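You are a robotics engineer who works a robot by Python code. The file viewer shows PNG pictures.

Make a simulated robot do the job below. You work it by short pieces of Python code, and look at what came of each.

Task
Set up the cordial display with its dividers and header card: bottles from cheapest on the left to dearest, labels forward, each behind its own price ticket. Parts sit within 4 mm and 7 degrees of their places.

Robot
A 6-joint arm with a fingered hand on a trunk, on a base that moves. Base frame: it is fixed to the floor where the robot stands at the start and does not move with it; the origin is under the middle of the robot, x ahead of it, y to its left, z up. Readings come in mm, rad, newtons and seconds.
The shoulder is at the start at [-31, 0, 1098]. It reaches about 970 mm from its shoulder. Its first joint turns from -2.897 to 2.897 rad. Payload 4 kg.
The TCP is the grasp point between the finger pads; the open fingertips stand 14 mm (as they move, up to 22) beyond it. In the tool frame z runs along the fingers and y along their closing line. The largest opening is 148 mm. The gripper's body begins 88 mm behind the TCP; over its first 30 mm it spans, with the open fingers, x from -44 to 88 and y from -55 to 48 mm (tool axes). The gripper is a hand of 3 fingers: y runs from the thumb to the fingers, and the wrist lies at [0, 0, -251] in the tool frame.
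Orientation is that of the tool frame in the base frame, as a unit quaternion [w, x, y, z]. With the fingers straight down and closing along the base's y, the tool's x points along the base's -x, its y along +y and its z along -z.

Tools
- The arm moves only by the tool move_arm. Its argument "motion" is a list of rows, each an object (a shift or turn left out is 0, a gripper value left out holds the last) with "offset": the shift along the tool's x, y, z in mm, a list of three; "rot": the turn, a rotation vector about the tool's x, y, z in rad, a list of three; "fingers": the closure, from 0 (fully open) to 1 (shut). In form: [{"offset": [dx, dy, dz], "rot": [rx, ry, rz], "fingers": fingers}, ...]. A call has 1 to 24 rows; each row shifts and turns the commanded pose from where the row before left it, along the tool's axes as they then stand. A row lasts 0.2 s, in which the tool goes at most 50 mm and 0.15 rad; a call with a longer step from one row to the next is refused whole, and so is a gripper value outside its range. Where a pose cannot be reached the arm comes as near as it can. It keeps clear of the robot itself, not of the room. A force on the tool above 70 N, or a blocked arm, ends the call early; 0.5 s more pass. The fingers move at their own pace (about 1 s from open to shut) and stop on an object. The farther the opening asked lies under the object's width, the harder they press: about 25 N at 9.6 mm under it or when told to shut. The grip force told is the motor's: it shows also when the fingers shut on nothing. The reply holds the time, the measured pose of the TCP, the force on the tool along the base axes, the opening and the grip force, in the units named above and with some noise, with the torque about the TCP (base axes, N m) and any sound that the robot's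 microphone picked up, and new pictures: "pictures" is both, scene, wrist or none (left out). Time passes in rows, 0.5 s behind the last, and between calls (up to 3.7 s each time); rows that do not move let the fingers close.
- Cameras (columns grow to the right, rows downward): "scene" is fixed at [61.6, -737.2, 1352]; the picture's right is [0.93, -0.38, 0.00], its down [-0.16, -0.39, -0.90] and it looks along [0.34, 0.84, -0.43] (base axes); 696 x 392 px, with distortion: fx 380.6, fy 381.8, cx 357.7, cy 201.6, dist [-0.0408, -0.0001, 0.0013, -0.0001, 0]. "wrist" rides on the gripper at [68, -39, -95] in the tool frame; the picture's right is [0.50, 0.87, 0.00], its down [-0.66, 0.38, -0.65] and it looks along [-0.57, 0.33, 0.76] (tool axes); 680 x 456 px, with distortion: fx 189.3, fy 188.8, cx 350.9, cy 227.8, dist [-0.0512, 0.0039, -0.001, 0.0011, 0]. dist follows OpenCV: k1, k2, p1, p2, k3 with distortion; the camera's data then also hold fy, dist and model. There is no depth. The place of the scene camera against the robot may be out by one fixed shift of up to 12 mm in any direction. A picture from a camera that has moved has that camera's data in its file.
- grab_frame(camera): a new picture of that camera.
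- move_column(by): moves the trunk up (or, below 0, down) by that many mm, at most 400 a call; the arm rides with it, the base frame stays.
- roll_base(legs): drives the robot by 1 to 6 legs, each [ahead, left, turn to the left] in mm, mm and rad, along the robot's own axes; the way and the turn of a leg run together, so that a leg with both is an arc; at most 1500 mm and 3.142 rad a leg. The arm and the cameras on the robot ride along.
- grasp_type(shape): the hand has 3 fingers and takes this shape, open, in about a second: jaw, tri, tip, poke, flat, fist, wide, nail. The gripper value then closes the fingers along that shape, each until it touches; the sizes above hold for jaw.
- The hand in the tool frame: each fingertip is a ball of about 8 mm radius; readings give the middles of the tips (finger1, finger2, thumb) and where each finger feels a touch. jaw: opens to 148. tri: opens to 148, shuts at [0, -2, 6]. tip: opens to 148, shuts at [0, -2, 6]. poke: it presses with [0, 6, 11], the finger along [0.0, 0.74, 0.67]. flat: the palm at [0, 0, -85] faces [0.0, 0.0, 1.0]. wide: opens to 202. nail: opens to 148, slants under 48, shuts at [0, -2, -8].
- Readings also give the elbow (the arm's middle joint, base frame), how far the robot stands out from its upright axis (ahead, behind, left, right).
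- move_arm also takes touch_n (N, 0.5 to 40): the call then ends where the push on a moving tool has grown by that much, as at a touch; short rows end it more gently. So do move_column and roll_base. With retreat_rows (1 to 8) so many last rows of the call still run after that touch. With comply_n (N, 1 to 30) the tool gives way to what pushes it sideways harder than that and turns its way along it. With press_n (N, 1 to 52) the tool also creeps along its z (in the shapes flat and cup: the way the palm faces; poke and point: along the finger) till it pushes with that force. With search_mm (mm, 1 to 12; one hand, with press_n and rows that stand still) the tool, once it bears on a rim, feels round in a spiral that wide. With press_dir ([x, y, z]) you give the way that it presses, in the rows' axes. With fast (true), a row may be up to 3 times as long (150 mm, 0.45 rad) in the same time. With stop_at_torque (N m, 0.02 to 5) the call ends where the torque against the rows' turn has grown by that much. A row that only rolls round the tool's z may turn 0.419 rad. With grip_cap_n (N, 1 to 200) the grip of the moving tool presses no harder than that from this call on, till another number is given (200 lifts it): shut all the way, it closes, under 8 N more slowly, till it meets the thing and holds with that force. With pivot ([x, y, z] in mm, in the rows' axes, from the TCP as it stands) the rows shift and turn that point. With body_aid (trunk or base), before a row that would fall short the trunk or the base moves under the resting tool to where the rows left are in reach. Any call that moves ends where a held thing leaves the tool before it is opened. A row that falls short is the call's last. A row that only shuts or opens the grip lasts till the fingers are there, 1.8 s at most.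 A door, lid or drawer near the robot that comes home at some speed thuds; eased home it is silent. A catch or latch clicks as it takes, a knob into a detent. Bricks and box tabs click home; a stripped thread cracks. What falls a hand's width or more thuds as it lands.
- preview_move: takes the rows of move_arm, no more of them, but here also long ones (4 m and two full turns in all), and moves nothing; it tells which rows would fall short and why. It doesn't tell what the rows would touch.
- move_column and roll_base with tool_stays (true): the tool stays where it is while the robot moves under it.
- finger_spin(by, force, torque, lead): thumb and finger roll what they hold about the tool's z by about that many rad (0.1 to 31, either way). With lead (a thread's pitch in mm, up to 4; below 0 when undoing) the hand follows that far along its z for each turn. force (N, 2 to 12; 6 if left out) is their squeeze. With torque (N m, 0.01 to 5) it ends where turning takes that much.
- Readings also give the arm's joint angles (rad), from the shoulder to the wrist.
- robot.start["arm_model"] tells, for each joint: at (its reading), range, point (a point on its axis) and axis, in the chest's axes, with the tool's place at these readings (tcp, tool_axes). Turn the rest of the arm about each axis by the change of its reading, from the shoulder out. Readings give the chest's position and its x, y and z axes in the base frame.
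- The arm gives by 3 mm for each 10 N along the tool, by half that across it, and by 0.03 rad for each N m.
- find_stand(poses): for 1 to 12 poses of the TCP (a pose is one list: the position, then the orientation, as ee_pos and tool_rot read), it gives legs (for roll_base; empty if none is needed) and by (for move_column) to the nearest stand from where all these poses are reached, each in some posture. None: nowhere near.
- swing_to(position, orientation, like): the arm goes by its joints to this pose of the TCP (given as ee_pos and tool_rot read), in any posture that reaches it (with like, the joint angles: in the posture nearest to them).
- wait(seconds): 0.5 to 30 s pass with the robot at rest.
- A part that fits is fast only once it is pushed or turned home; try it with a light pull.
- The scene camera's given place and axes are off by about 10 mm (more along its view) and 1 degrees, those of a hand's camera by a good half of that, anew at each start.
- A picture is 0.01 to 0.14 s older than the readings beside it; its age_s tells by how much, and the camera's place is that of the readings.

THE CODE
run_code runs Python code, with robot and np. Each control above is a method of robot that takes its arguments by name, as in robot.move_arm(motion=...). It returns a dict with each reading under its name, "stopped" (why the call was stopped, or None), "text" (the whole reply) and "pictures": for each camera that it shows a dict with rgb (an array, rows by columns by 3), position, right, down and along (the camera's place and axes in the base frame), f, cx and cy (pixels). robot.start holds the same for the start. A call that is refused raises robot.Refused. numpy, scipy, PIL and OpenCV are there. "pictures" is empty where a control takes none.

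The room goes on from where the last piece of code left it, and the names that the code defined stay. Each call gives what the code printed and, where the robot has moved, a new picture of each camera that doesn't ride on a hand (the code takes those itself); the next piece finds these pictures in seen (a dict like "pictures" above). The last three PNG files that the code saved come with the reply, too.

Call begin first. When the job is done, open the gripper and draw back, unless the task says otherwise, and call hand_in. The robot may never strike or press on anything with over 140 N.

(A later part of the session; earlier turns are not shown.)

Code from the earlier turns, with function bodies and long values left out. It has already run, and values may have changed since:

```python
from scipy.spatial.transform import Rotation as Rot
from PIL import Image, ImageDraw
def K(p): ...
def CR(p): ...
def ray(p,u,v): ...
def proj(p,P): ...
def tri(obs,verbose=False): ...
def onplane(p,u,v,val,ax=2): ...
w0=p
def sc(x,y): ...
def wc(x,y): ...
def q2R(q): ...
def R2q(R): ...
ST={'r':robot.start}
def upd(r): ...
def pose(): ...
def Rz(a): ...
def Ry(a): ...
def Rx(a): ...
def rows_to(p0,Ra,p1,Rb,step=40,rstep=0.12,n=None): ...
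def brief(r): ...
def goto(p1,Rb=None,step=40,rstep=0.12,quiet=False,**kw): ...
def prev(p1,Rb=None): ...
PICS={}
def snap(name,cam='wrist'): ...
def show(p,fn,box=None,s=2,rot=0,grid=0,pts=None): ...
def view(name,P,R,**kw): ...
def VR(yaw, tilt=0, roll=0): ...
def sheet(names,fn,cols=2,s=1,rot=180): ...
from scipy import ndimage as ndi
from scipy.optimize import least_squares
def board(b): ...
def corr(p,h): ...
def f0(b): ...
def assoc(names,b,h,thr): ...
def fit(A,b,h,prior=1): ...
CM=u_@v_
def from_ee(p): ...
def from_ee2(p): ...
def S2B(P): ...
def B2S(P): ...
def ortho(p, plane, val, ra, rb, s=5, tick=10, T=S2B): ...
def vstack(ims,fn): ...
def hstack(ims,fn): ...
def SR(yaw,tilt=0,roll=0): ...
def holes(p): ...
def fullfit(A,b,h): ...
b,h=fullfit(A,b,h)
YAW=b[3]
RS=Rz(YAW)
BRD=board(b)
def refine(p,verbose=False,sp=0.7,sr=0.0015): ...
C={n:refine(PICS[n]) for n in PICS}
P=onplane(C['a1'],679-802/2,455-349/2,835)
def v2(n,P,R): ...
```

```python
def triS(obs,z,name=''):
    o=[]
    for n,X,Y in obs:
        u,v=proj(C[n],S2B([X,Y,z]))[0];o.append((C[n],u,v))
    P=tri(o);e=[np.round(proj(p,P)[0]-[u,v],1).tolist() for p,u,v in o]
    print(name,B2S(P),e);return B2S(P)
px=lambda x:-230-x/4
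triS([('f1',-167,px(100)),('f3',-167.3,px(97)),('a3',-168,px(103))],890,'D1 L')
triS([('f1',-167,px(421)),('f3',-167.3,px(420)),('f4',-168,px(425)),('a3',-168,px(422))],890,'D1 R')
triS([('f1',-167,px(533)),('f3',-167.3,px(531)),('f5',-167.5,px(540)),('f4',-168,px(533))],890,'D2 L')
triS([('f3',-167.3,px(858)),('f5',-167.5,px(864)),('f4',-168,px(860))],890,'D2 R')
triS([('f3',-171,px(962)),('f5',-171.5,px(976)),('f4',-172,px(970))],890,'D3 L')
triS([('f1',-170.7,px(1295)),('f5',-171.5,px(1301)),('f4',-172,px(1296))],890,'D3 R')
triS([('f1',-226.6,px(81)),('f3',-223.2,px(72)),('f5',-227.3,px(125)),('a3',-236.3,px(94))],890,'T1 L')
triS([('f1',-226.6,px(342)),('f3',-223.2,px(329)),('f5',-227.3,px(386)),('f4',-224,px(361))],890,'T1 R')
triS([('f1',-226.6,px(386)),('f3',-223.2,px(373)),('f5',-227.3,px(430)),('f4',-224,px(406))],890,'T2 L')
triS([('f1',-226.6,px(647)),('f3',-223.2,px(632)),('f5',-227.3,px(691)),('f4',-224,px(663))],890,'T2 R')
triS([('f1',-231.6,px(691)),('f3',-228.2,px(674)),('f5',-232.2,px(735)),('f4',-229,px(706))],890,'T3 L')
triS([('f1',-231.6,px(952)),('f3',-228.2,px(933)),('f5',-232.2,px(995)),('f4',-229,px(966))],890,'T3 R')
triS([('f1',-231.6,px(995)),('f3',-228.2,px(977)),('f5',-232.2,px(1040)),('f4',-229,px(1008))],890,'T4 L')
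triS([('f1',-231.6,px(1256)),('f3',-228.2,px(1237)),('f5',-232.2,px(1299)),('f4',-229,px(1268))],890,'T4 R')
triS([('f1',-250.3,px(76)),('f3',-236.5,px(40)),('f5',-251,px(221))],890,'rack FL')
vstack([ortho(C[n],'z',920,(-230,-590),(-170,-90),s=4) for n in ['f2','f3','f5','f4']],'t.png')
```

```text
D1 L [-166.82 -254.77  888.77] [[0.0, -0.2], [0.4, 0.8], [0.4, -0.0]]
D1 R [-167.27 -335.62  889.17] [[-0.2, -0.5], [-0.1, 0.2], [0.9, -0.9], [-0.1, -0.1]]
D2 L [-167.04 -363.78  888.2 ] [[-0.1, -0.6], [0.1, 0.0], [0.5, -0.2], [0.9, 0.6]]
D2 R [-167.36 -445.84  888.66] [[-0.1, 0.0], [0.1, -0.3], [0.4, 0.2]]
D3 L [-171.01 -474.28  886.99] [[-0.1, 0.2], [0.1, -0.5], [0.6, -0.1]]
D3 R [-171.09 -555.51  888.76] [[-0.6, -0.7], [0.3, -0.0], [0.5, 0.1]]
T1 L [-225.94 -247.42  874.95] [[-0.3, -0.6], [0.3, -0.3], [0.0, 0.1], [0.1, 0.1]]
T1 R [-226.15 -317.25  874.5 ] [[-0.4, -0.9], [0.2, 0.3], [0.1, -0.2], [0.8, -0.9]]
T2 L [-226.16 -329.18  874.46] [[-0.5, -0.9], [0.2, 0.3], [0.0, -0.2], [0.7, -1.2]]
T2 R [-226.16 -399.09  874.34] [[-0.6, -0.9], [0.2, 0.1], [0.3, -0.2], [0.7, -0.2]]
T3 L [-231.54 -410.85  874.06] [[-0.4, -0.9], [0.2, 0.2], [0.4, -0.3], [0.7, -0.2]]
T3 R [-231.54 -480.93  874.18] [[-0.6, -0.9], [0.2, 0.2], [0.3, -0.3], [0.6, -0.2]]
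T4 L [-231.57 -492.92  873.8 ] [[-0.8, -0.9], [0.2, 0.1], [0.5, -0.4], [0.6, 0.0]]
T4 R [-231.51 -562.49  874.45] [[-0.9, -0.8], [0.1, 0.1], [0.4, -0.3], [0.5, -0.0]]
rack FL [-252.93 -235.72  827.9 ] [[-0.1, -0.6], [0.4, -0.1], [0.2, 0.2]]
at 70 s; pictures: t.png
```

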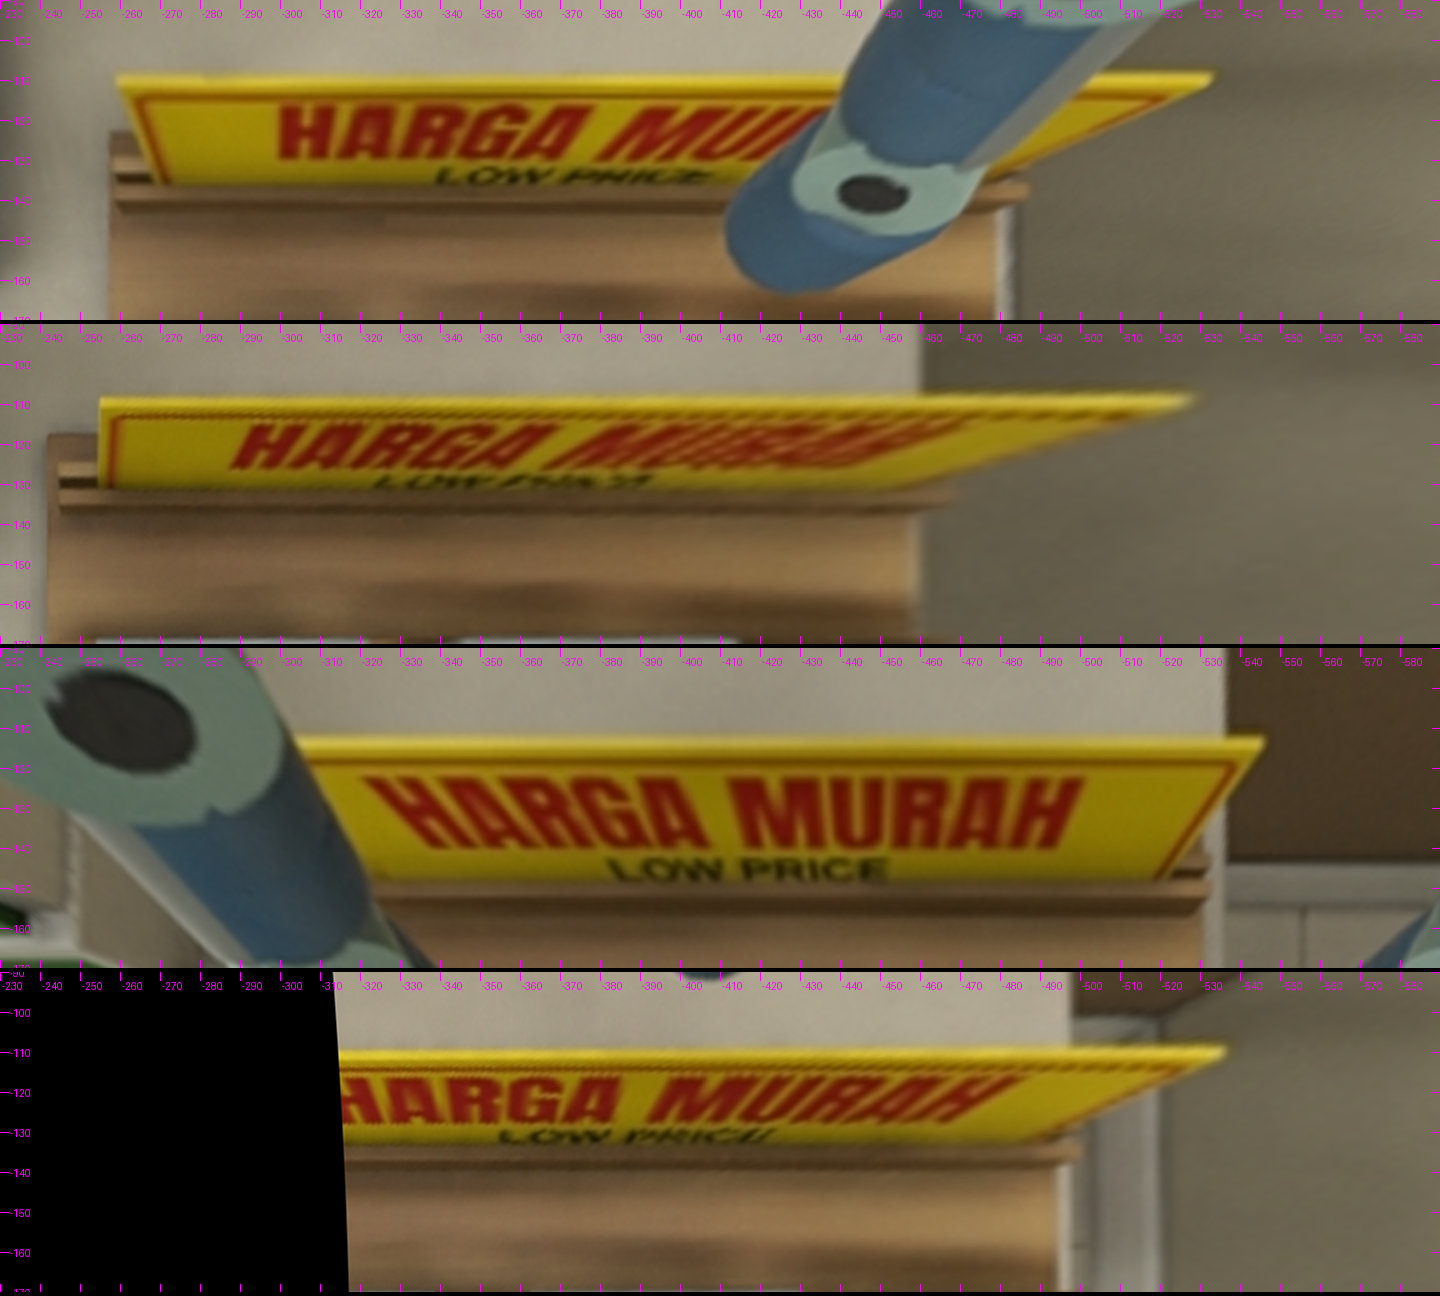

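```python
triS([('f2',-109.8,px(116)),('f3',-109.6,px(100))],920,'H L')
triS([('f2',-109.3,px(1214)),('f3',-108.8,px(1194)),('f5',-113.5,px(1266)),('f4',-109.8,px(1228))],920,'H R')
goto(S2B([-200,-450,1100]),SR(-60))
def fingers(c,n=1,**kw):
    r=upd(robot.move_arm(motion=[{'fingers':c}]*n,**kw));print(c,'gap',r['finger_gap'],'grip',r['grasp_force'],r['fingertips'],r['stopped']);return r
ims=[];ws=[]
for c in [0.5,0.7,0.8,0.9,1.0]:
    r=fingers(c)
    s=snap('tmp','scene');u,v=proj(s,pose()[0])[0]
    ims.append(Image.fromarray(s['rgb']).crop((int(u-70),int(v-130),int(u+70),int(v+30))).resize((420,480),Image.BICUBIC))
    snap('g%d'%int(c*10))
print(r['text'])
hstack(ims[1:],'t.png');sheet(['g7','g8','g9','g10'],'sh1.png')
```

```text
H L [-101.91 -255.39  904.52] [[0.2, -0.5], [0.7, 0.4]]
H R [-101.19 -555.72  903.67] [[-0.5, -0.7], [0.1, -0.1], [0.1, 0.0], [0.5, 0.2]]
pos [309.9, -251.0, 1100.9] q [0.002, 0.762, 0.647, 0.002] F [-0.1, 0.1, -0.3] M [0.0, -0.01, -0.03] gap 148.0 grip 0.0 stop None J [0.702, 0.023, 0.0, 1.864, 0.113, 1.134, -0.581]
0.5 gap 73.1 grip 0.0 [[39.5, 21.5, 5.8], [-39.2, 21.7, 6.1], [0.4, -45.8, 5.7]] None
0.7 gap 45.3 grip 0.1 [[26.0, 14.8, 5.0], [-25.8, 15.0, 4.4], [0.1, -30.1, 5.4]] None
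0.8 gap 28.6 grip 0.0 [[14.6, 8.0, 3.9], [-14.8, 7.6, 4.2], [0.4, -18.6, 3.8]] None
0.9 gap 17.1 grip 0.1 [[8.6, 5.1, 2.7], [-8.5, 5.1, 2.4], [-0.1, -11.4, 2.2]] None
1.0 gap 0.0 grip 24.9 [[4.5, 2.7, 6.4], [-4.9, 2.9, 6.5], [0.3, -6.4, 6.1]] None
clock: 79.2
ee_pos: [309.8, -251.0, 1100.6]
tool_rot: [0.002, 0.761, 0.649, 0.001]
force: [0.0, -0.7, 0.2]
mean force: [0.29, 0.46, -0.1]
moment: [0.01, 0.02, 0.01]
finger_gap: 0.0
grasp_force: 24.9
shape: jaw
fingertips: [[4.5, 2.7, 6.4], [-4.9, 2.9, 6.5], [0.3, -6.4, 6.1]]
joint angles: [0.702, 0.023, 0.0, 1.864, 0.113, 1.134, -0.585]
elbow: [61.8, -31.4, 1462.1]
joints allow a turn about the tool's z of: [3.491, -2.269]
trunk travel left (down, up): [-250.0, 67.0]
robot x, y, heading: [0.6, 0.3, -0.002]
stands out: [364.0, 293.0, 358.0, 306.0]
chest position: [-59.0, 0.1, 1102.6]
chest axes: [[0.988, 0.0, -0.1542], [0.0, 1.0, 0.0], [0.1542, 0.0, 0.988]]
at 79 s; pictures: scene, t.png, sh1.png
```

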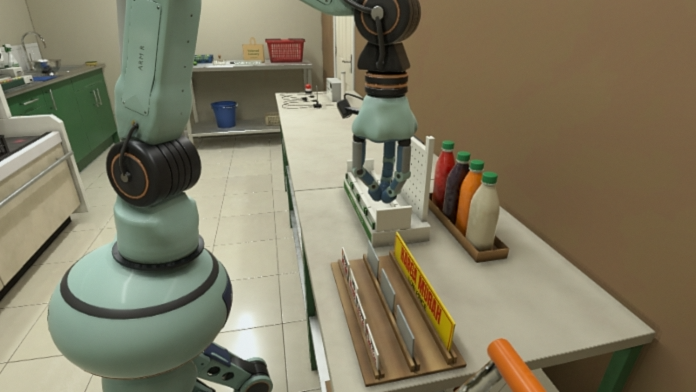

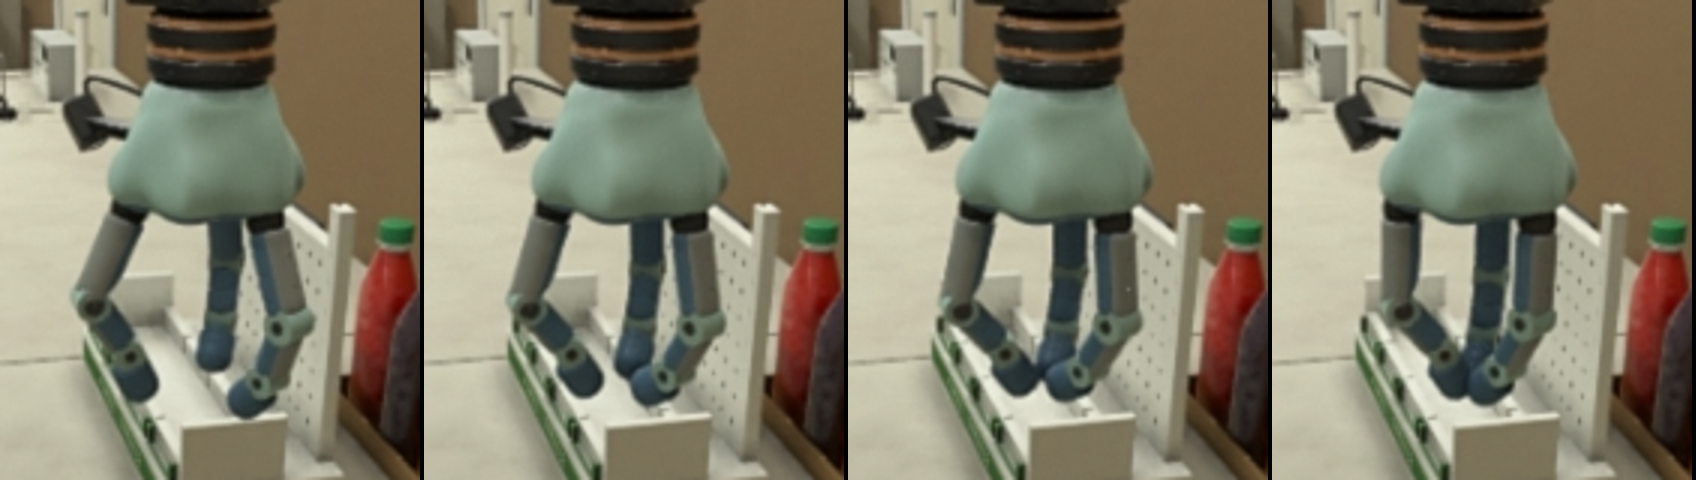

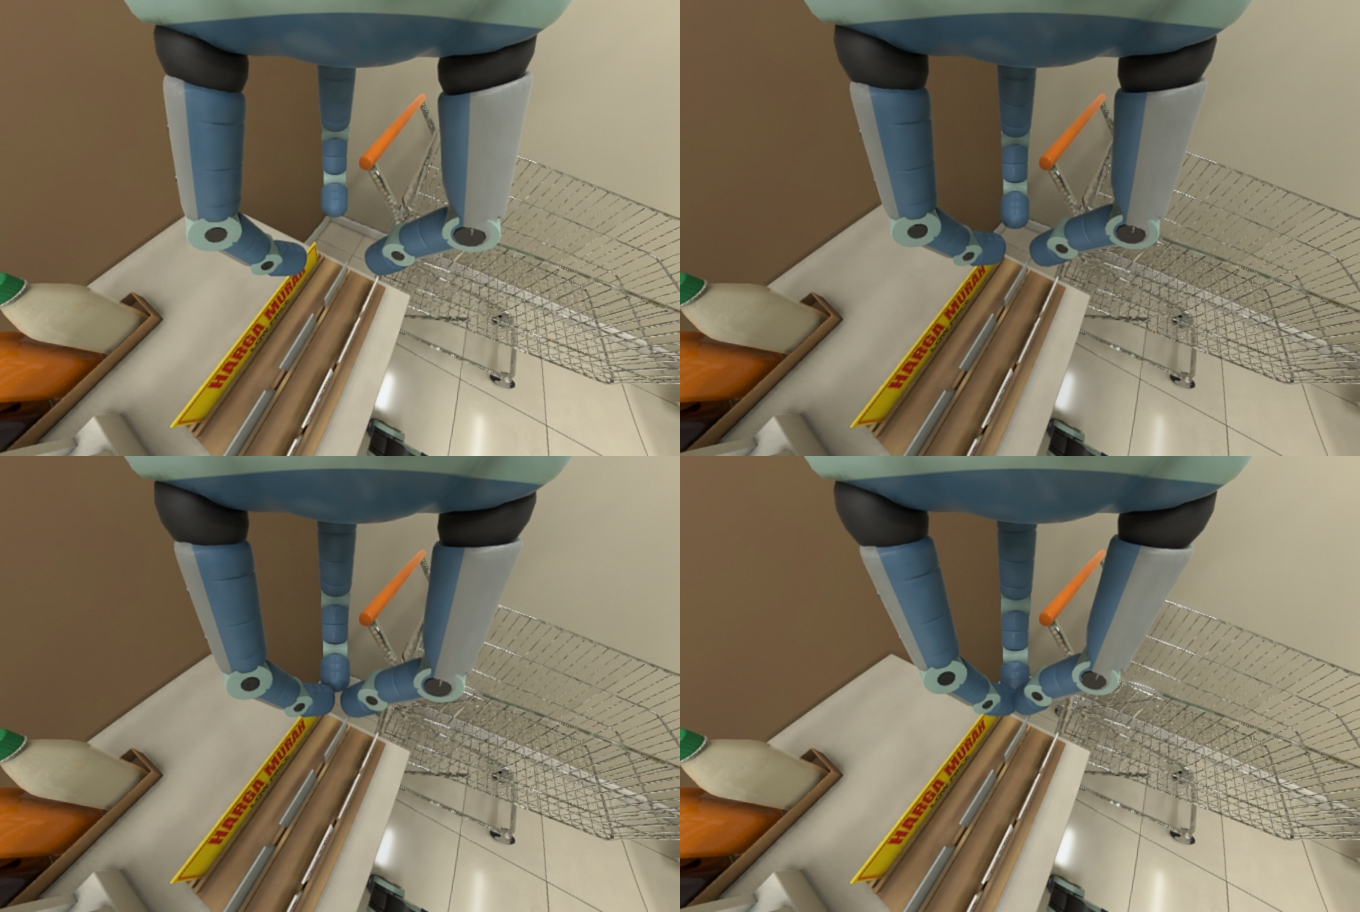

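```python
NOM=np.array([68,-39.3,-95.])
CT=NOM+CM.T@h[:3]; CTR=Rot.from_rotvec(h[3:]).as_matrix()@CM
def toolcam(p):
    q=dict(p);q['position']=CT;q['right'],q['down'],q['along']=CTR;return q
def tool_of(c):
    R=CR(c).T@CTR; return c['position']-R@CT,R
def look(name='tmp',verbose=False):
    p=snap(name);c=refine(p,verbose);C[name]=c
    return tool_of(c)
def rel(dS=(0,0,0),rS=(0,0,0),step=40,rstep=0.12,n=None,extra=[],**kw):
    # shift and turn (rotvec, rad) given in stand axes
    p0,Ra=pose()
    rows=rows_to(p0,Ra,p0+RS@np.array(dS,float),Rot.from_rotvec(RS@np.array(rS,float)).as_matrix()@Ra,step,rstep,n)+extra
    assert len(rows)<=24
    r=upd(robot.move_arm(motion=rows,**kw))
    if r['stopped']: print('STOP',r['stopped'])
    return r
def err_to(P,R,Pt,Rt):
    return np.array(Pt,float)-B2S(P), RS.T@Rot.from_matrix(Rt@R.T).as_rotvec()
def servo(Pt,Rt,tol=0.4,rtol=0.004,it=4,name='tmp',mask=(1,1,1),verbose=True):
    for i in range(it+1):
        P,R=look(name);e,er=err_to(P,R,Pt,Rt);e=e*mask
        if verbose: print(' servo',i,B2S(P),'err',e,np.degrees(er),'F',ST['r']['force'])
        if (np.abs(e).max()<tol and np.abs(er).max()<rtol) or i==it: break
        rel(e,er,extra=[{}])
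    return P,R
I3=lambda P:P
for c in [0.7,0.75]:
    fingers(c);r=upd(robot.wait(seconds=1));print(r['finger_gap'],r['fingertips'])
fingers(0.7)
RB=SR(-60)
goto(S2B([-165.8,-295.2,930]),RB)
servo([-165.8,-295.2,915],RB,name='h1')
tips=np.array(ST['r']['fingertips']);print(tips)
show(toolcam(PICS['h1']),'t.png',box=(230,20,470,280),s=5,rot=180,pts=np.r_[tips,[[40.75,-3.2,26],[-40.75,-3.2,26]]])
```

```text
0.7 gap 45.3 grip 0.0 [[26.0, 14.7, 6.0], [-26.3, 14.9, 6.1], [0.1, -30.0, 5.8]] None
45.2 [[26.0, 14.7, 6.0], [-26.3, 14.9, 6.1], [0.1, -30.0, 5.8]]
0.75 gap 36.0 grip 0.1 [[21.9, 12.1, 6.4], [-22.0, 11.8, 5.7], [-0.8, -26.3, 5.6]] None
37.1 [[22.9, 13.3, 6.0], [-22.8, 12.3, 6.7], [-0.8, -26.3, 5.6]]
0.7 gap 44.1 grip 0.1 [[26.4, 15.4, 5.8], [-26.0, 15.6, 5.9], [0.5, -30.9, 5.3]] None
pos [369.5, -100.3, 928.2] q [0.001, 0.761, 0.649, 0.0] F [0.5, 0.1, -0.1] M [0.04, 0.0, 0.02] gap 44.4 grip 0.1 stop None J [0.257, 0.227, 0.0, 2.115, 0.065, 0.651, -0.147]
 servo 0 [-164.28 -293.45  929.94] err [ -1.52  -1.75 -14.94] [ 0.02  0.03 -0.01] F [0.5, 0.1, -0.1]
 servo 1 [-166.55 -294.75  915.77] err [ 0.75 -0.45 -0.77] [-0.13  0.04 -0.08] F [-0.1, 0.6, -0.2]
 servo 2 [-165.5  -296.02  915.32] err [-0.3   0.82 -0.32] [-0.21  0.11 -0.01] F [1.1, 0.3, 0.7]
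 servo 3 [-166.61 -295.92  913.86] err [0.81 0.72 1.14] [ 0.29  0.03 -0.15] F [0.0, -0.3, 0.6]
 servo 4 [-164.65 -295.19  915.3 ] err [-1.15 -0.01 -0.3 ] [-0.08 -0.3   0.02] F [0.1, 0.0, 0.9]
[[ 26.4  15.4   5.8]
 [-26.   15.6   5.9]
 [  0.5 -30.9   5.3]]
at 88 s; pictures: scene, t.png
```

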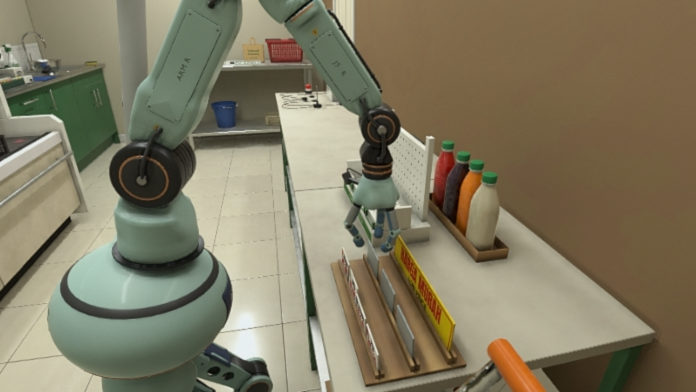

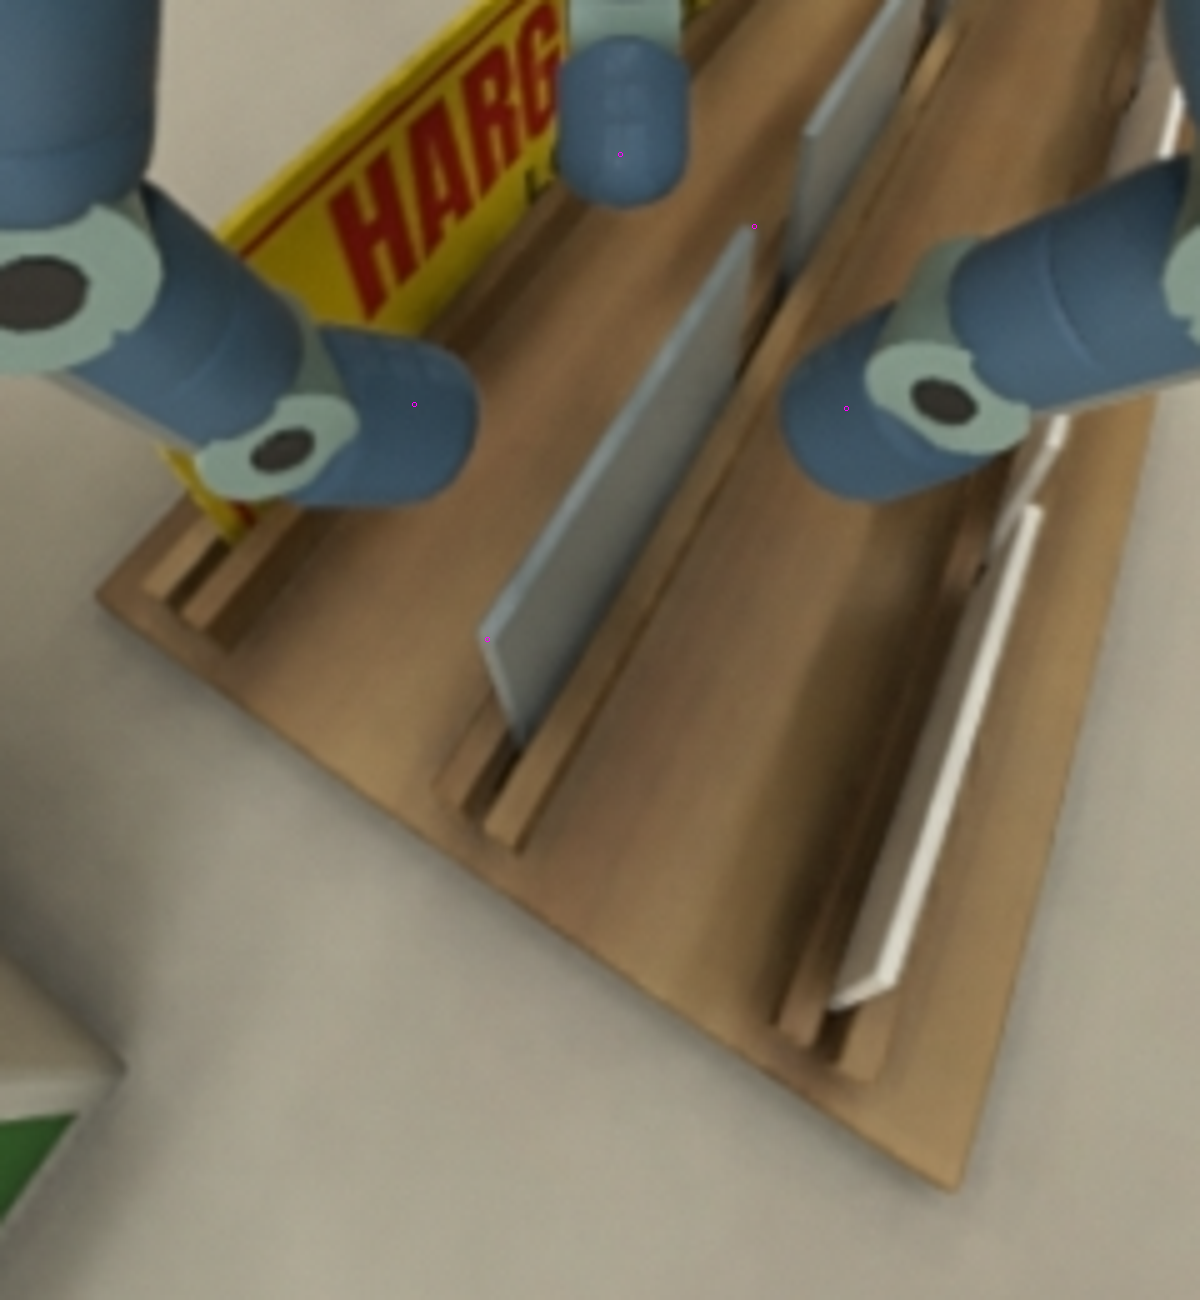

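```python
def rep(tag=''):
    P,R=look();e=RS.T@Rot.from_matrix(R@RB.T).as_rotvec()
    print(tag,B2S(P),np.degrees(e),'ee',B2S(ST['r']['ee_pos']),ST['r']['joint angles'],ST['r']['clock'])
rep()
upd(robot.wait(seconds=1));rep('wait')
upd(robot.wait(seconds=2));rep('wait')
for i in range(3): rel((0,0,0));rep('zero')
for d in [(0.5,0,0)]*3+[(-0.5,0,0)]*3+[(0,0.5,0)]*3+[(0,-0.5,0)]*3+[(0,0,2)]*2+[(0,0,-2)]*2:
    rel(d);rep(str(d))
```

```text
[-164.65 -295.19  915.3 ] [ 0.08  0.3  -0.02] ee [-164.93 -294.41  915.4 ] [0.257, 0.257, 0.0, 2.124, 0.07, 0.616, -0.152] 88.0
wait [-164.73 -295.12  915.32] [ 0.07  0.28 -0.01] ee [-165.05 -294.33  915.4 ] [0.257, 0.257, 0.0, 2.124, 0.068, 0.616, -0.152] 89.0
wait [-164.73 -295.12  915.32] [ 0.07  0.28 -0.01] ee [-165.05 -294.33  915.4 ] [0.257, 0.257, 0.0, 2.124, 0.068, 0.616, -0.152] 91.0
zero [-164.73 -295.12  915.32] [ 0.07  0.29 -0.  ] ee [-165.05 -294.33  915.4 ] [0.257, 0.257, 0.0, 2.124, 0.068, 0.616, -0.152] 91.2
zero [-164.73 -295.12  915.32] [ 0.07  0.28 -0.01] ee [-165.05 -294.33  915.4 ] [0.257, 0.257, 0.0, 2.124, 0.068, 0.616, -0.152] 91.5
zero [-164.73 -295.13  915.32] [ 0.07  0.28 -0.01] ee [-165.05 -294.33  915.4 ] [0.257, 0.257, 0.0, 2.124, 0.068, 0.616, -0.152] 91.8
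(0.5, 0, 0) [-164.73 -295.12  915.32] [ 0.07  0.28 -0.01] ee [-164.95 -294.31  915.4 ] [0.257, 0.257, 0.0, 2.124, 0.068, 0.616, -0.152] 92.1
(0.5, 0, 0) [-164.73 -295.12  915.32] [ 0.07  0.29 -0.01] ee [-165.05 -294.33  915.4 ] [0.257, 0.257, 0.0, 2.124, 0.068, 0.616, -0.152] 92.4
(0.5, 0, 0) [-164.73 -295.12  915.32] [ 0.07  0.28 -0.01] ee [-164.95 -294.31  915.4 ] [0.257, 0.257, 0.0, 2.124, 0.068, 0.616, -0.152] 92.7
(-0.5, 0, 0) [-165.   -294.79  915.39] [ 0.08  0.16 -0.03] ee [-165.99 -295.39  915.4 ] [0.26, 0.257, 0.0, 2.124, 0.07, 0.616, -0.155] 93.1
(-0.5, 0, 0) [-165.67 -294.    914.56] [ 0.09  0.2  -0.09] ee [-166.32 -293.32  916.  ] [0.257, 0.257, 0.0, 2.124, 0.068, 0.616, -0.152] 93.6
(-0.5, 0, 0) [-166.48 -294.36  916.21] [-0.03  0.18  0.03] ee [-166.17 -292.99  915.5 ] [0.257, 0.255, 0.0, 2.128, 0.068, 0.614, -0.152] 94.0
(0, 0.5, 0) [-166.47 -294.35  916.2 ] [-0.02  0.18  0.03] ee [-166.07 -292.97  915.5 ] [0.257, 0.255, 0.0, 2.128, 0.068, 0.614, -0.152] 94.3
(0, 0.5, 0) [-166.47 -294.36  916.21] [-0.03  0.18  0.03] ee [-166.07 -292.97  915.5 ] [0.257, 0.255, 0.0, 2.128, 0.068, 0.614, -0.152] 94.6
(0, 0.5, 0) [-164.54 -293.23  915.49] [ 0.02  0.12 -0.07] ee [-166.11 -292.07  915.5 ] [0.253, 0.255, 0.0, 2.128, 0.068, 0.614, -0.148] 95.0
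(0, -0.5, 0) [-164.53 -293.31  915.48] [ 0.03  0.12 -0.07] ee [-166.11 -292.07  915.4 ] [0.253, 0.255, 0.0, 2.128, 0.068, 0.614, -0.148] 95.3
(0, -0.5, 0) [-165.62 -294.32  915.73] [0.07 0.27 0.09] ee [-166.14 -293.79  914.7 ] [0.257, 0.255, 0.0, 2.128, 0.07, 0.614, -0.152] 95.7
(0, -0.5, 0) [-165.64 -294.23  915.74] [0.06 0.27 0.09] ee [-166.14 -293.79  914.7 ] [0.257, 0.255, 0.0, 2.128, 0.068, 0.614, -0.152] 96.0
(0, 0, 2) [-166.28 -294.08  916.53] [-0.06  0.21  0.02] ee [-167.03 -293.93  917.  ] [0.257, 0.251, 0.0, 2.128, 0.068, 0.618, -0.152] 96.6
(0, 0, 2) [-165.01 -293.44  918.4 ] [0.12 0.24 0.08] ee [-165.85 -294.35  920.  ] [0.257, 0.246, 0.0, 2.126, 0.068, 0.625, -0.152] 97.1
(0, 0, -2) [-165.51 -293.6   917.57] [ 0.06  0.24 -0.08] ee [-166.29 -293.51  917.  ] [0.257, 0.25, 0.0, 2.126, 0.068, 0.621, -0.152] 97.7
(0, 0, -2) [-165.01 -293.94  914.45] [ 0.1   0.34 -0.09] ee [-166.68 -292.97  914.8 ] [0.257, 0.255, 0.0, 2.128, 0.068, 0.616, -0.152] 98.2
at 98 s; pictures: scene
```

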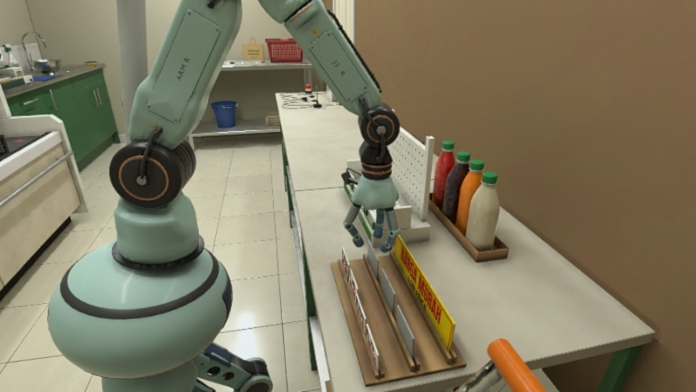

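```python
r=rel((0,-1,-39.5),step=10,touch_n=6);print(brief(r))
P,R=look('h2');print(B2S(P))
r=fingers(1.0,n=1);print(brief(r));r=upd(robot.wait(seconds=1));print(r['text'])
P,R=look('h3');print(B2S(P))
ims=[]
for n in ['h2','h3']:
    show(PICS[n],'t.png',box=(250,100,450,300),s=4,rot=180);ims.append(Image.open('t.png').copy())
hstack(ims,'t.png')
```

```text
pos [367.2, -100.7, 875.1] q [-0.001, 0.76, 0.649, 0.0] F [0.6, 0.4, 0.0] M [0.03, -0.01, -0.02] gap 44.4 grip 0.0 stop None J [0.255, 0.344, 0.0, 2.143, 0.08, 0.51, -0.166]
[-165.69 -295.12  875.29]
1.0 gap 1.8 grip 24.6 [[5.1, 2.7, 6.3], [-6.1, 3.6, 5.5], [0.0, -9.2, 5.6]] None
pos [367.1, -100.5, 874.9] q [-0.001, 0.76, 0.649, 0.0] F [1.1, 0.4, -0.2] M [0.02, 0.01, 0.03] gap 1.8 grip 24.6 stop None J [0.255, 0.344, 0.0, 2.145, 0.08, 0.508, -0.166]
clock: 103.2
ee_pos: [367.0, -100.5, 874.8]
tool_rot: [-0.001, 0.76, 0.649, 0.0]
force: [-0.3, 0.8, 1.6]
mean force: [0.06, 0.12, -0.01]
moment: [0.01, -0.02, -0.01]
finger_gap: 2.5
grasp_force: 24.6
shape: jaw
fingertips: [[4.5, 4.9, 5.6], [-4.6, 3.9, 5.0], [-0.8, -8.7, 4.8]]
touch: [-, -, [0.1, -5.3, 5.2]]
joint angles: [0.255, 0.344, 0.0, 2.145, 0.08, 0.508, -0.166]
elbow: [174.9, -40.0, 1408.5]
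trunk travel left (down, up): [-250.0, 67.0]
robot x, y, heading: [0.6, 0.3, -0.002]
stands out: [424.0, 293.0, 358.0, 260.0]
chest position: [-59.0, 0.1, 1102.6]
chest axes: [[0.988, 0.0, -0.1542], [0.0, 1.0, 0.0], [0.1542, 0.0, 0.988]]
[-165.77 -294.94  875.02]
at 103 s; pictures: scene, t.png
```

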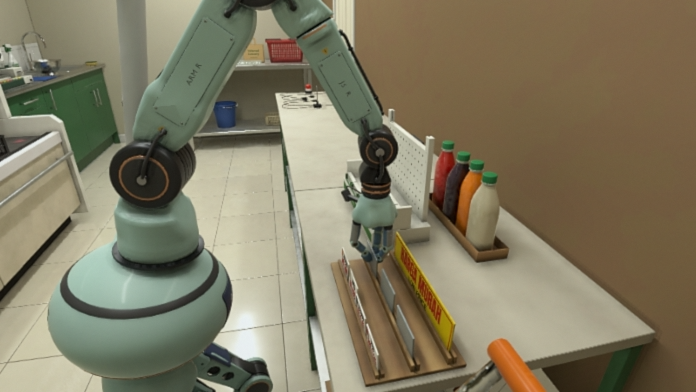

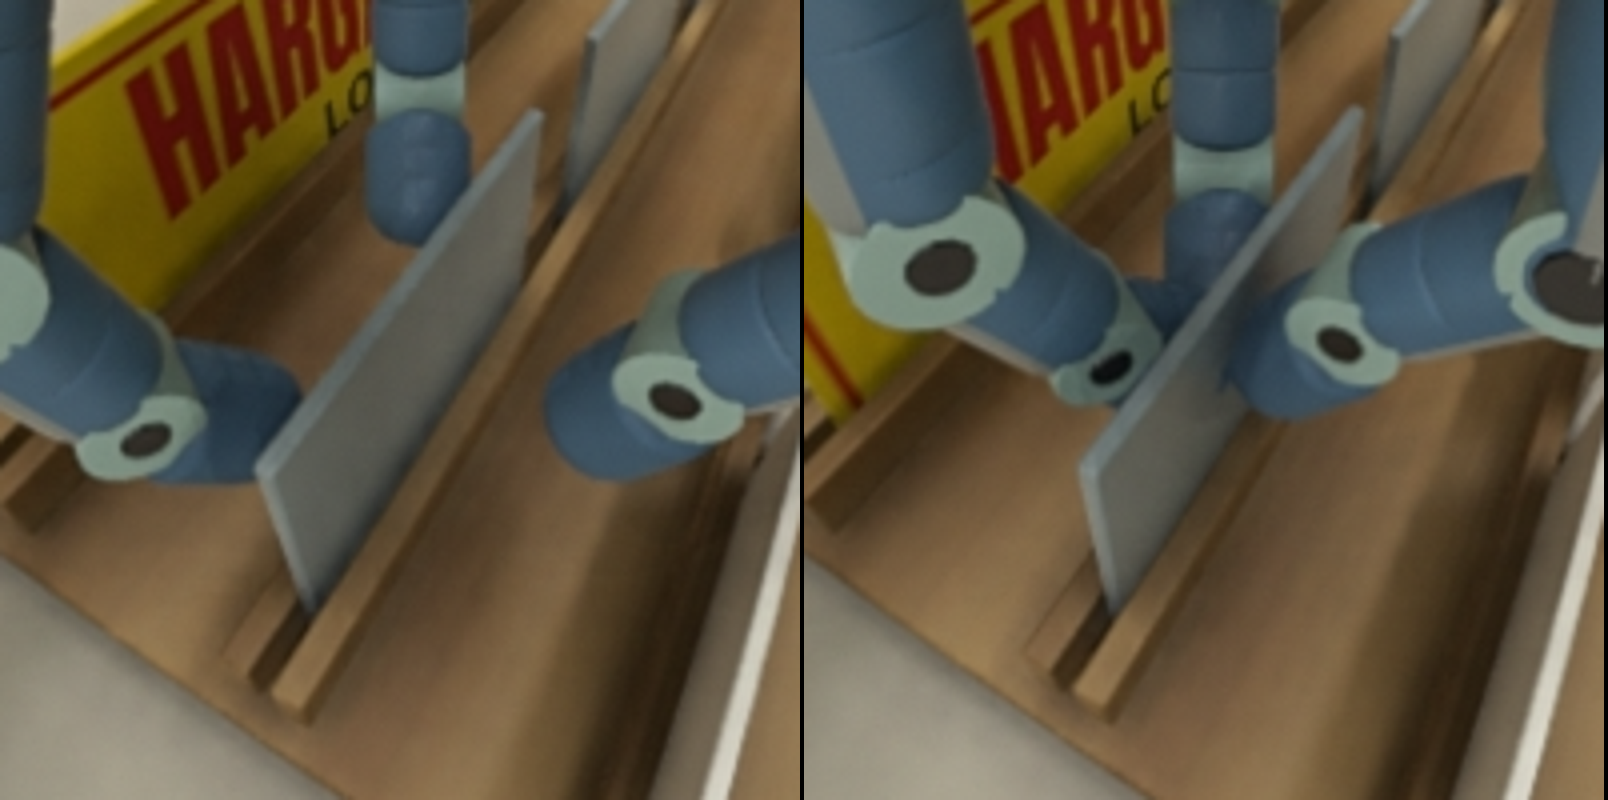

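```python
r=rel((0,0,25),step=5,touch_n=8);print(brief(r))
r=rel((0,0,75),step=15);print(r['text'])
P,R=look('h4');print(B2S(P))
show(PICS['h4'],'t.png',box=(250,90,450,300),s=6,rot=180)
```

```text
pos [366.4, -100.7, 901.0] q [0.0, 0.76, 0.649, -0.001] F [-0.1, 0.6, -0.1] M [0.03, 0.02, 0.03] gap 2.5 grip 24.7 stop None J [0.258, 0.286, 0.0, 2.135, 0.073, 0.578, -0.159]
clock: 106.1
ee_pos: [366.5, -102.3, 975.4]
tool_rot: [0.0, 0.76, 0.649, 0.0]
force: [0.4, -0.1, -1.6]
moment: [0.0, -0.03, -0.01]
finger_gap: 2.5
grasp_force: 24.8
shape: jaw
fingertips: [[4.5, 4.9, 5.6], [-4.6, 3.9, 5.0], [-0.8, -8.7, 4.8]]
touch: [-, -, [0.1, -4.8, 5.3]]
joint angles: [0.265, 0.136, 0.0, 2.08, 0.058, 0.78, -0.147]
elbow: [109.9, -23.8, 1447.0]
joints allow a turn about the tool's z of: [3.142, -2.793]
trunk travel left (down, up): [-250.0, 67.0]
robot x, y, heading: [0.6, 0.3, -0.002]
stands out: [424.0, 293.0, 358.0, 260.0]
chest position: [-59.0, 0.1, 1102.5]
chest axes: [[0.988, 0.0, -0.1542], [0.0, 1.0, 0.0], [0.1542, 0.0, 0.988]]
[-166.2  -296.09  976.7 ]
at 106 s; pictures: scene, t.png
```

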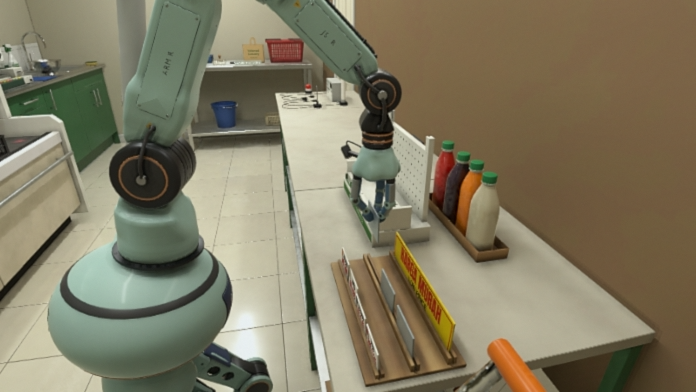

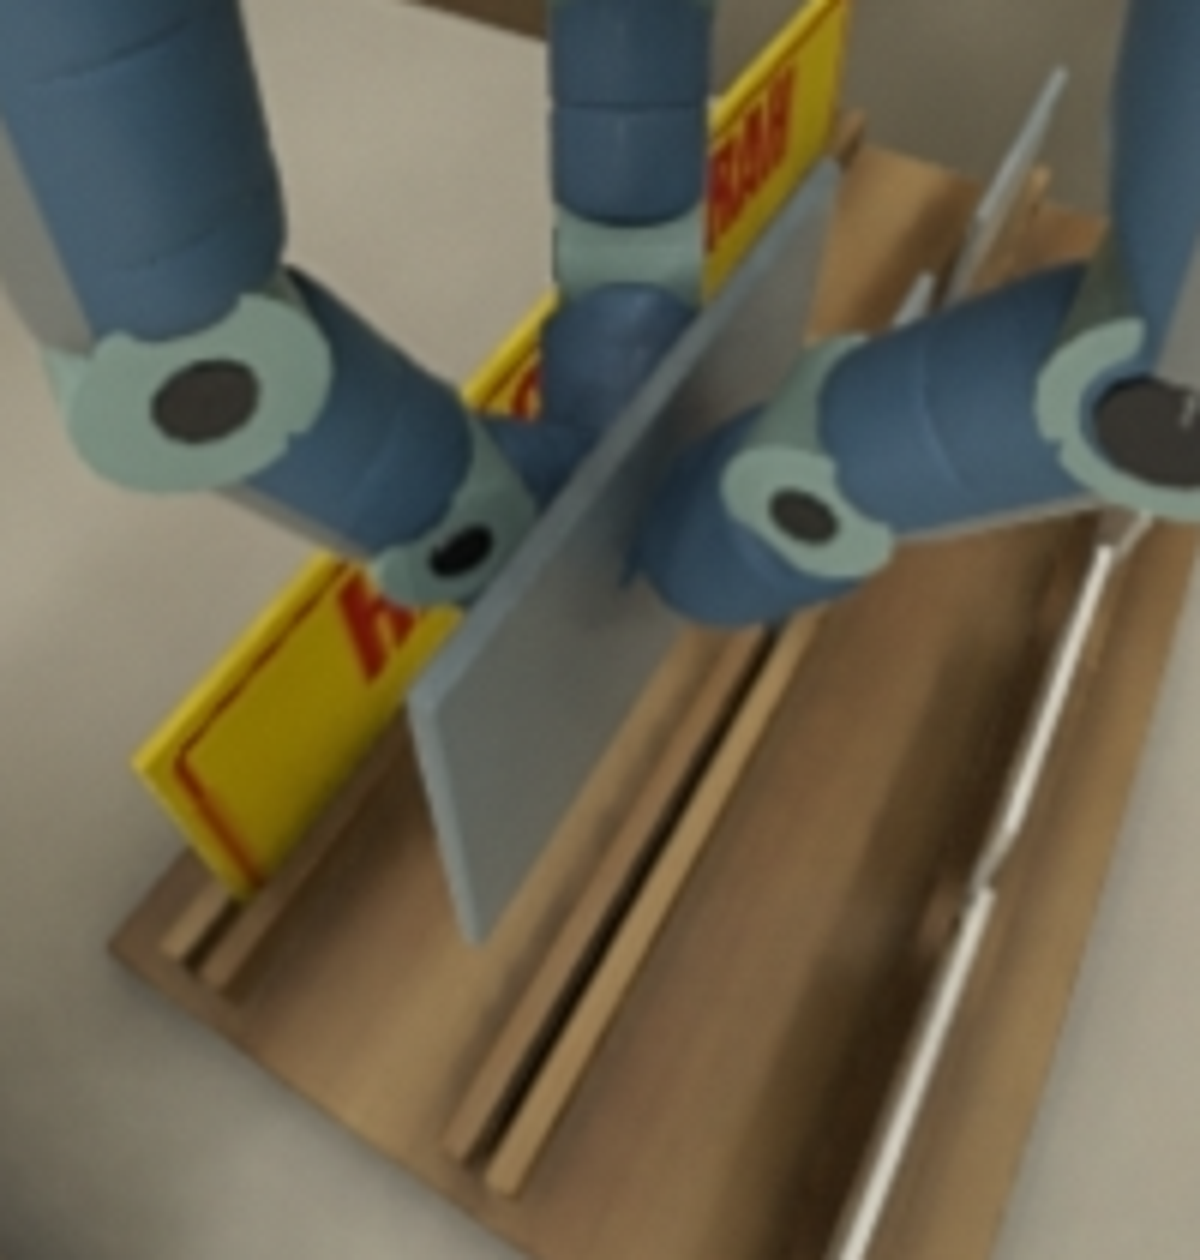

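```python
RD=SR(30)
goto(S2B([-166,-295,1015]),RB)
goto(S2B([-130,-100,1015]),RD)
goto(S2B([-84,91,1000]),RD)
goto(S2B([-84,91,955]),RD,step=15)
P,R=look('i1',True);print(B2S(P),np.degrees(err_to(P,R,[0,0,0],RD)[1]))
show(PICS['i1'],'t.png',box=(290,110,410,290),s=7,grid=10)
```

```text
pos [367.8, -98.2, 1015.3] q [0.0, 0.76, 0.649, -0.001] F [0.9, -0.9, -1.1] M [-0.01, 0.0, -0.05] gap 2.5 grip 24.5 stop None J [0.264, 0.073, 0.0, 2.032, 0.052, 0.89, -0.136]
pos [434.0, 82.4, 1014.1] q [-0.003, 0.081, 0.997, 0.001] F [-0.1, -0.2, 0.1] M [0.0, -0.03, 0.05] gap 2.5 grip 25.1 stop None J [-0.185, 0.216, 0.0, 1.819, -0.031, 0.96, -1.208]
pos [511.4, 265.8, 1003.2] q [0.002, 0.077, 0.997, 0.002] F [0.0, 0.3, 0.8] M [0.01, -0.02, 0.01] gap 2.5 grip 24.7 stop None J [-0.478, 0.569, 0.0, 1.281, -0.077, 1.152, -0.911]
pos [507.4, 267.8, 954.2] q [0.002, 0.076, 0.997, -0.001] F [-0.1, 0.7, -0.1] M [-0.01, -0.03, 0.0] gap 2.5 grip 25.4 stop None J [-0.48, 0.614, 0.0, 1.344, -0.086, 1.047, -0.899]
board 40 [ 0.46  0.21 -0.54] [-0.06  0.04  0.04] rms 0.155
[-84.41  91.64 954.38] [ 0.25  0.07 -0.09]
at 113 s; pictures: scene, t.png
```

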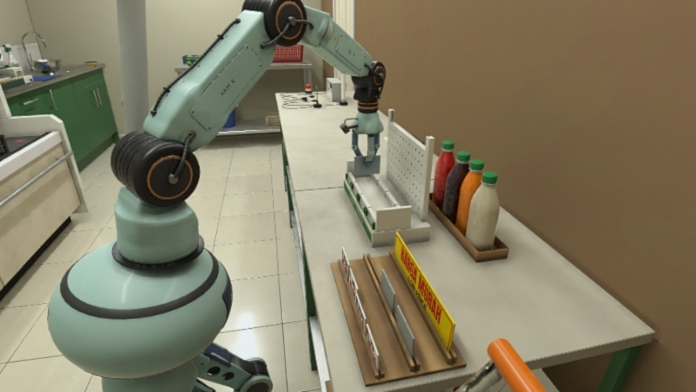

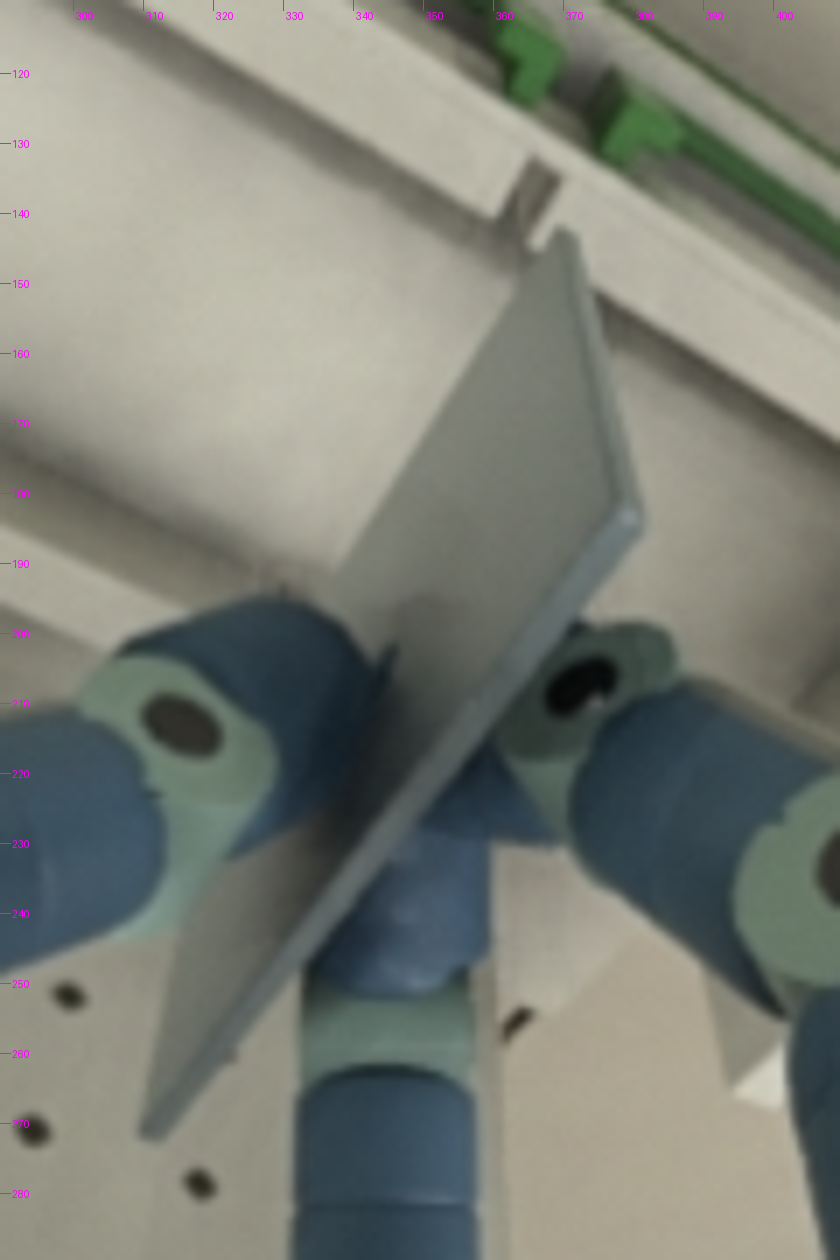

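```python
def boxpts(x,L):
    # x: cx,cy,ztop, rx,ry,rz, W,H,T ; L: local (a in[-1,1], b in [-1,1], c in [0,1] top->bottom); rotation about TCP-level point
    L=np.atleast_2d(np.array(L,float))
    P=np.c_[L[:,0]*x[6]/2,L[:,1]*x[8]/2,x[2]+L[:,2]*x[7]]
    return P@Rot.from_rotvec(x[3:6]).as_matrix().T+[x[0],x[1],0]
def find_edge(img,uv,nrm,rng=2.5):
    t=np.arange(-rng-1,rng+1.01,0.25)
    tan=np.array([-nrm[1],nrm[0]])
    prof=0
    for o in (-1,0,1):
        xy=uv+o*tan+t[:,None]*nrm
        prof=prof+np.stack([ndi.map_coordinates(img[...,k],[xy[:,1],xy[:,0]],order=3,prefilter=False) for k in range(3)],1)/3
    g=np.linalg.norm(prof[4:]-prof[:-4],axis=1);tt=t[2:-2]
    pk=[i for i in range(1,len(g)-1) if g[i]>=g[i-1] and g[i]>=g[i+1]]
    if not pk: return None
    i=max(pk,key=lambda i:g[i]*np.exp(-(tt[i]/(rng*1.0))**2))
    den=g[i-1]-2*g[i]+g[i+1]
    d=tt[i]+(0.25*0.5*(g[i-1]-g[i+1])/den if den<0 else 0)
    return d,g[i]
def prep(p): 
    return np.stack([ndi.spline_filter(p['rgb'][...,k].astype(float),3) for k in range(3)],-1)
def fitbox(pics,x0,sig,edges,rngs=(3,2,1.2),gmin=8,fn=None,box=(290,110,410,290),s=7,verbose=True):
    if not isinstance(pics,list): pics=[pics]
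    tc=toolcam(pics[0]);imgs=[prep(p) for p in pics];x=np.array(x0,float);sig=np.array(sig,float)
    for rng in rngs:
        Ls=[];UV=[];NR=[];EI=[]
        for ei,(a,b_,t0,t1,n) in enumerate(edges):
            a=np.array(a,float);b_=np.array(b_,float)
            for t in np.linspace(t0,t1,n):
                L=a+(b_-a)*t;q=proj(tc,boxpts(x,[L,L+(b_-a)*0.01]));d=q[1]-q[0];d/=np.linalg.norm(d);nr=np.array([-d[1],d[0]])
                if not(3<q[0,0]<676 and 3<q[0,1]<452): continue
                for img in imgs:
                    e=find_edge(img,q[0],nr,rng)
                    if e is None or e[1]<gmin: continue
                    Ls.append(L);UV.append(q[0]+e[0]*nr);NR.append(nr);EI.append(ei)
        Ls=np.array(Ls);UV=np.array(UV);NR=np.array(NR);EI=np.array(EI)
        f=lambda x:np.r_[((proj(tc,boxpts(x,Ls))-UV)*NR).sum(1)/0.3,(x-x0)/sig]
        sol=least_squares(f,x,loss='cauchy',x_scale=sig);x=sol.x
    res=sol.fun[:len(Ls)]*0.3
    if verbose:
        print('box',x[:3],'rot deg',np.degrees(x[3:6]),'WHT',x[6:],'| edges',[(int((EI==i).sum()),round(float(np.median(res[EI==i])),2),round(float(res[EI==i].std()),2)) for i in range(len(edges)) if (EI==i).any()])
        print(' bottom ends',boxpts(x,[[1,0,1],[-1,0,1]]).ravel())
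    if fn:
        show(pics[0],fn,box=box,s=s);im=Image.open(fn);d=ImageDraw.Draw(im)
        cs=[(a,b_,c) for a in(-1,1) for b_ in(-1,1) for c in (0,1)]
        for A_ in cs:
            for B_ in cs:
                if A_<B_ and sum(np.array(A_)!=np.array(B_))==1:
                    q=(proj(tc,boxpts(x,np.linspace(A_,B_,12)))-box[:2]+.5)*s
                    d.line([tuple(k) for k in q],fill=(255,255,0))
        for q in (UV-box[:2]+.5)*s: d.ellipse([q[0]-1.5,q[1]-1.5,q[0]+1.5,q[1]+1.5],fill=(255,0,0))
        im.rotate(180).save(fn)
    return x
ED=[((1,-1,1),(-1,-1,1),0.04,0.55,20), # bottom edge thumb side
    ((1,1,0),(1,1,1),0.06,0.92,16),   # near vertical, far face
    ((1,1,0),(-1,1,0),0.02,0.14,6),   # top edge, near
    ((1,1,0),(-1,1,0),0.68,0.96,8),   # top edge, far
    ((-1,-1,0),(-1,-1,1),0.06,0.55,10), # far vertical
    ((1,-1,1),(1,1,1),0.4,0.6,2),
    ((-1,-1,0),(-1,1,0),0.4,0.6,2)]
xd0=[0,-2.5,-13.8,0,0,0,81.5,60,3]
xd=fitbox(PICS['i1'],xd0,[3,3,1,.05,.05,.05,.3,3,.1],ED,fn='t.png')
```

```text
box [ -0.43  -3.15 -14.25] rot deg [-0.63  0.84  0.58] WHT [81.54 60.43  2.7 ] | edges [(20, 0.01, 0.05), (14, 0.03, 0.19), (6, 0.01, 0.05), (8, -0.04, 0.26), (10, -0.01, 0.14), (2, 0.05, 0.01), (2, -0.05, 0.02)]
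 bottom ends [ 41.01  -2.23  45.57 -40.52  -3.05  46.77]
at 113 s; pictures: t.png
```

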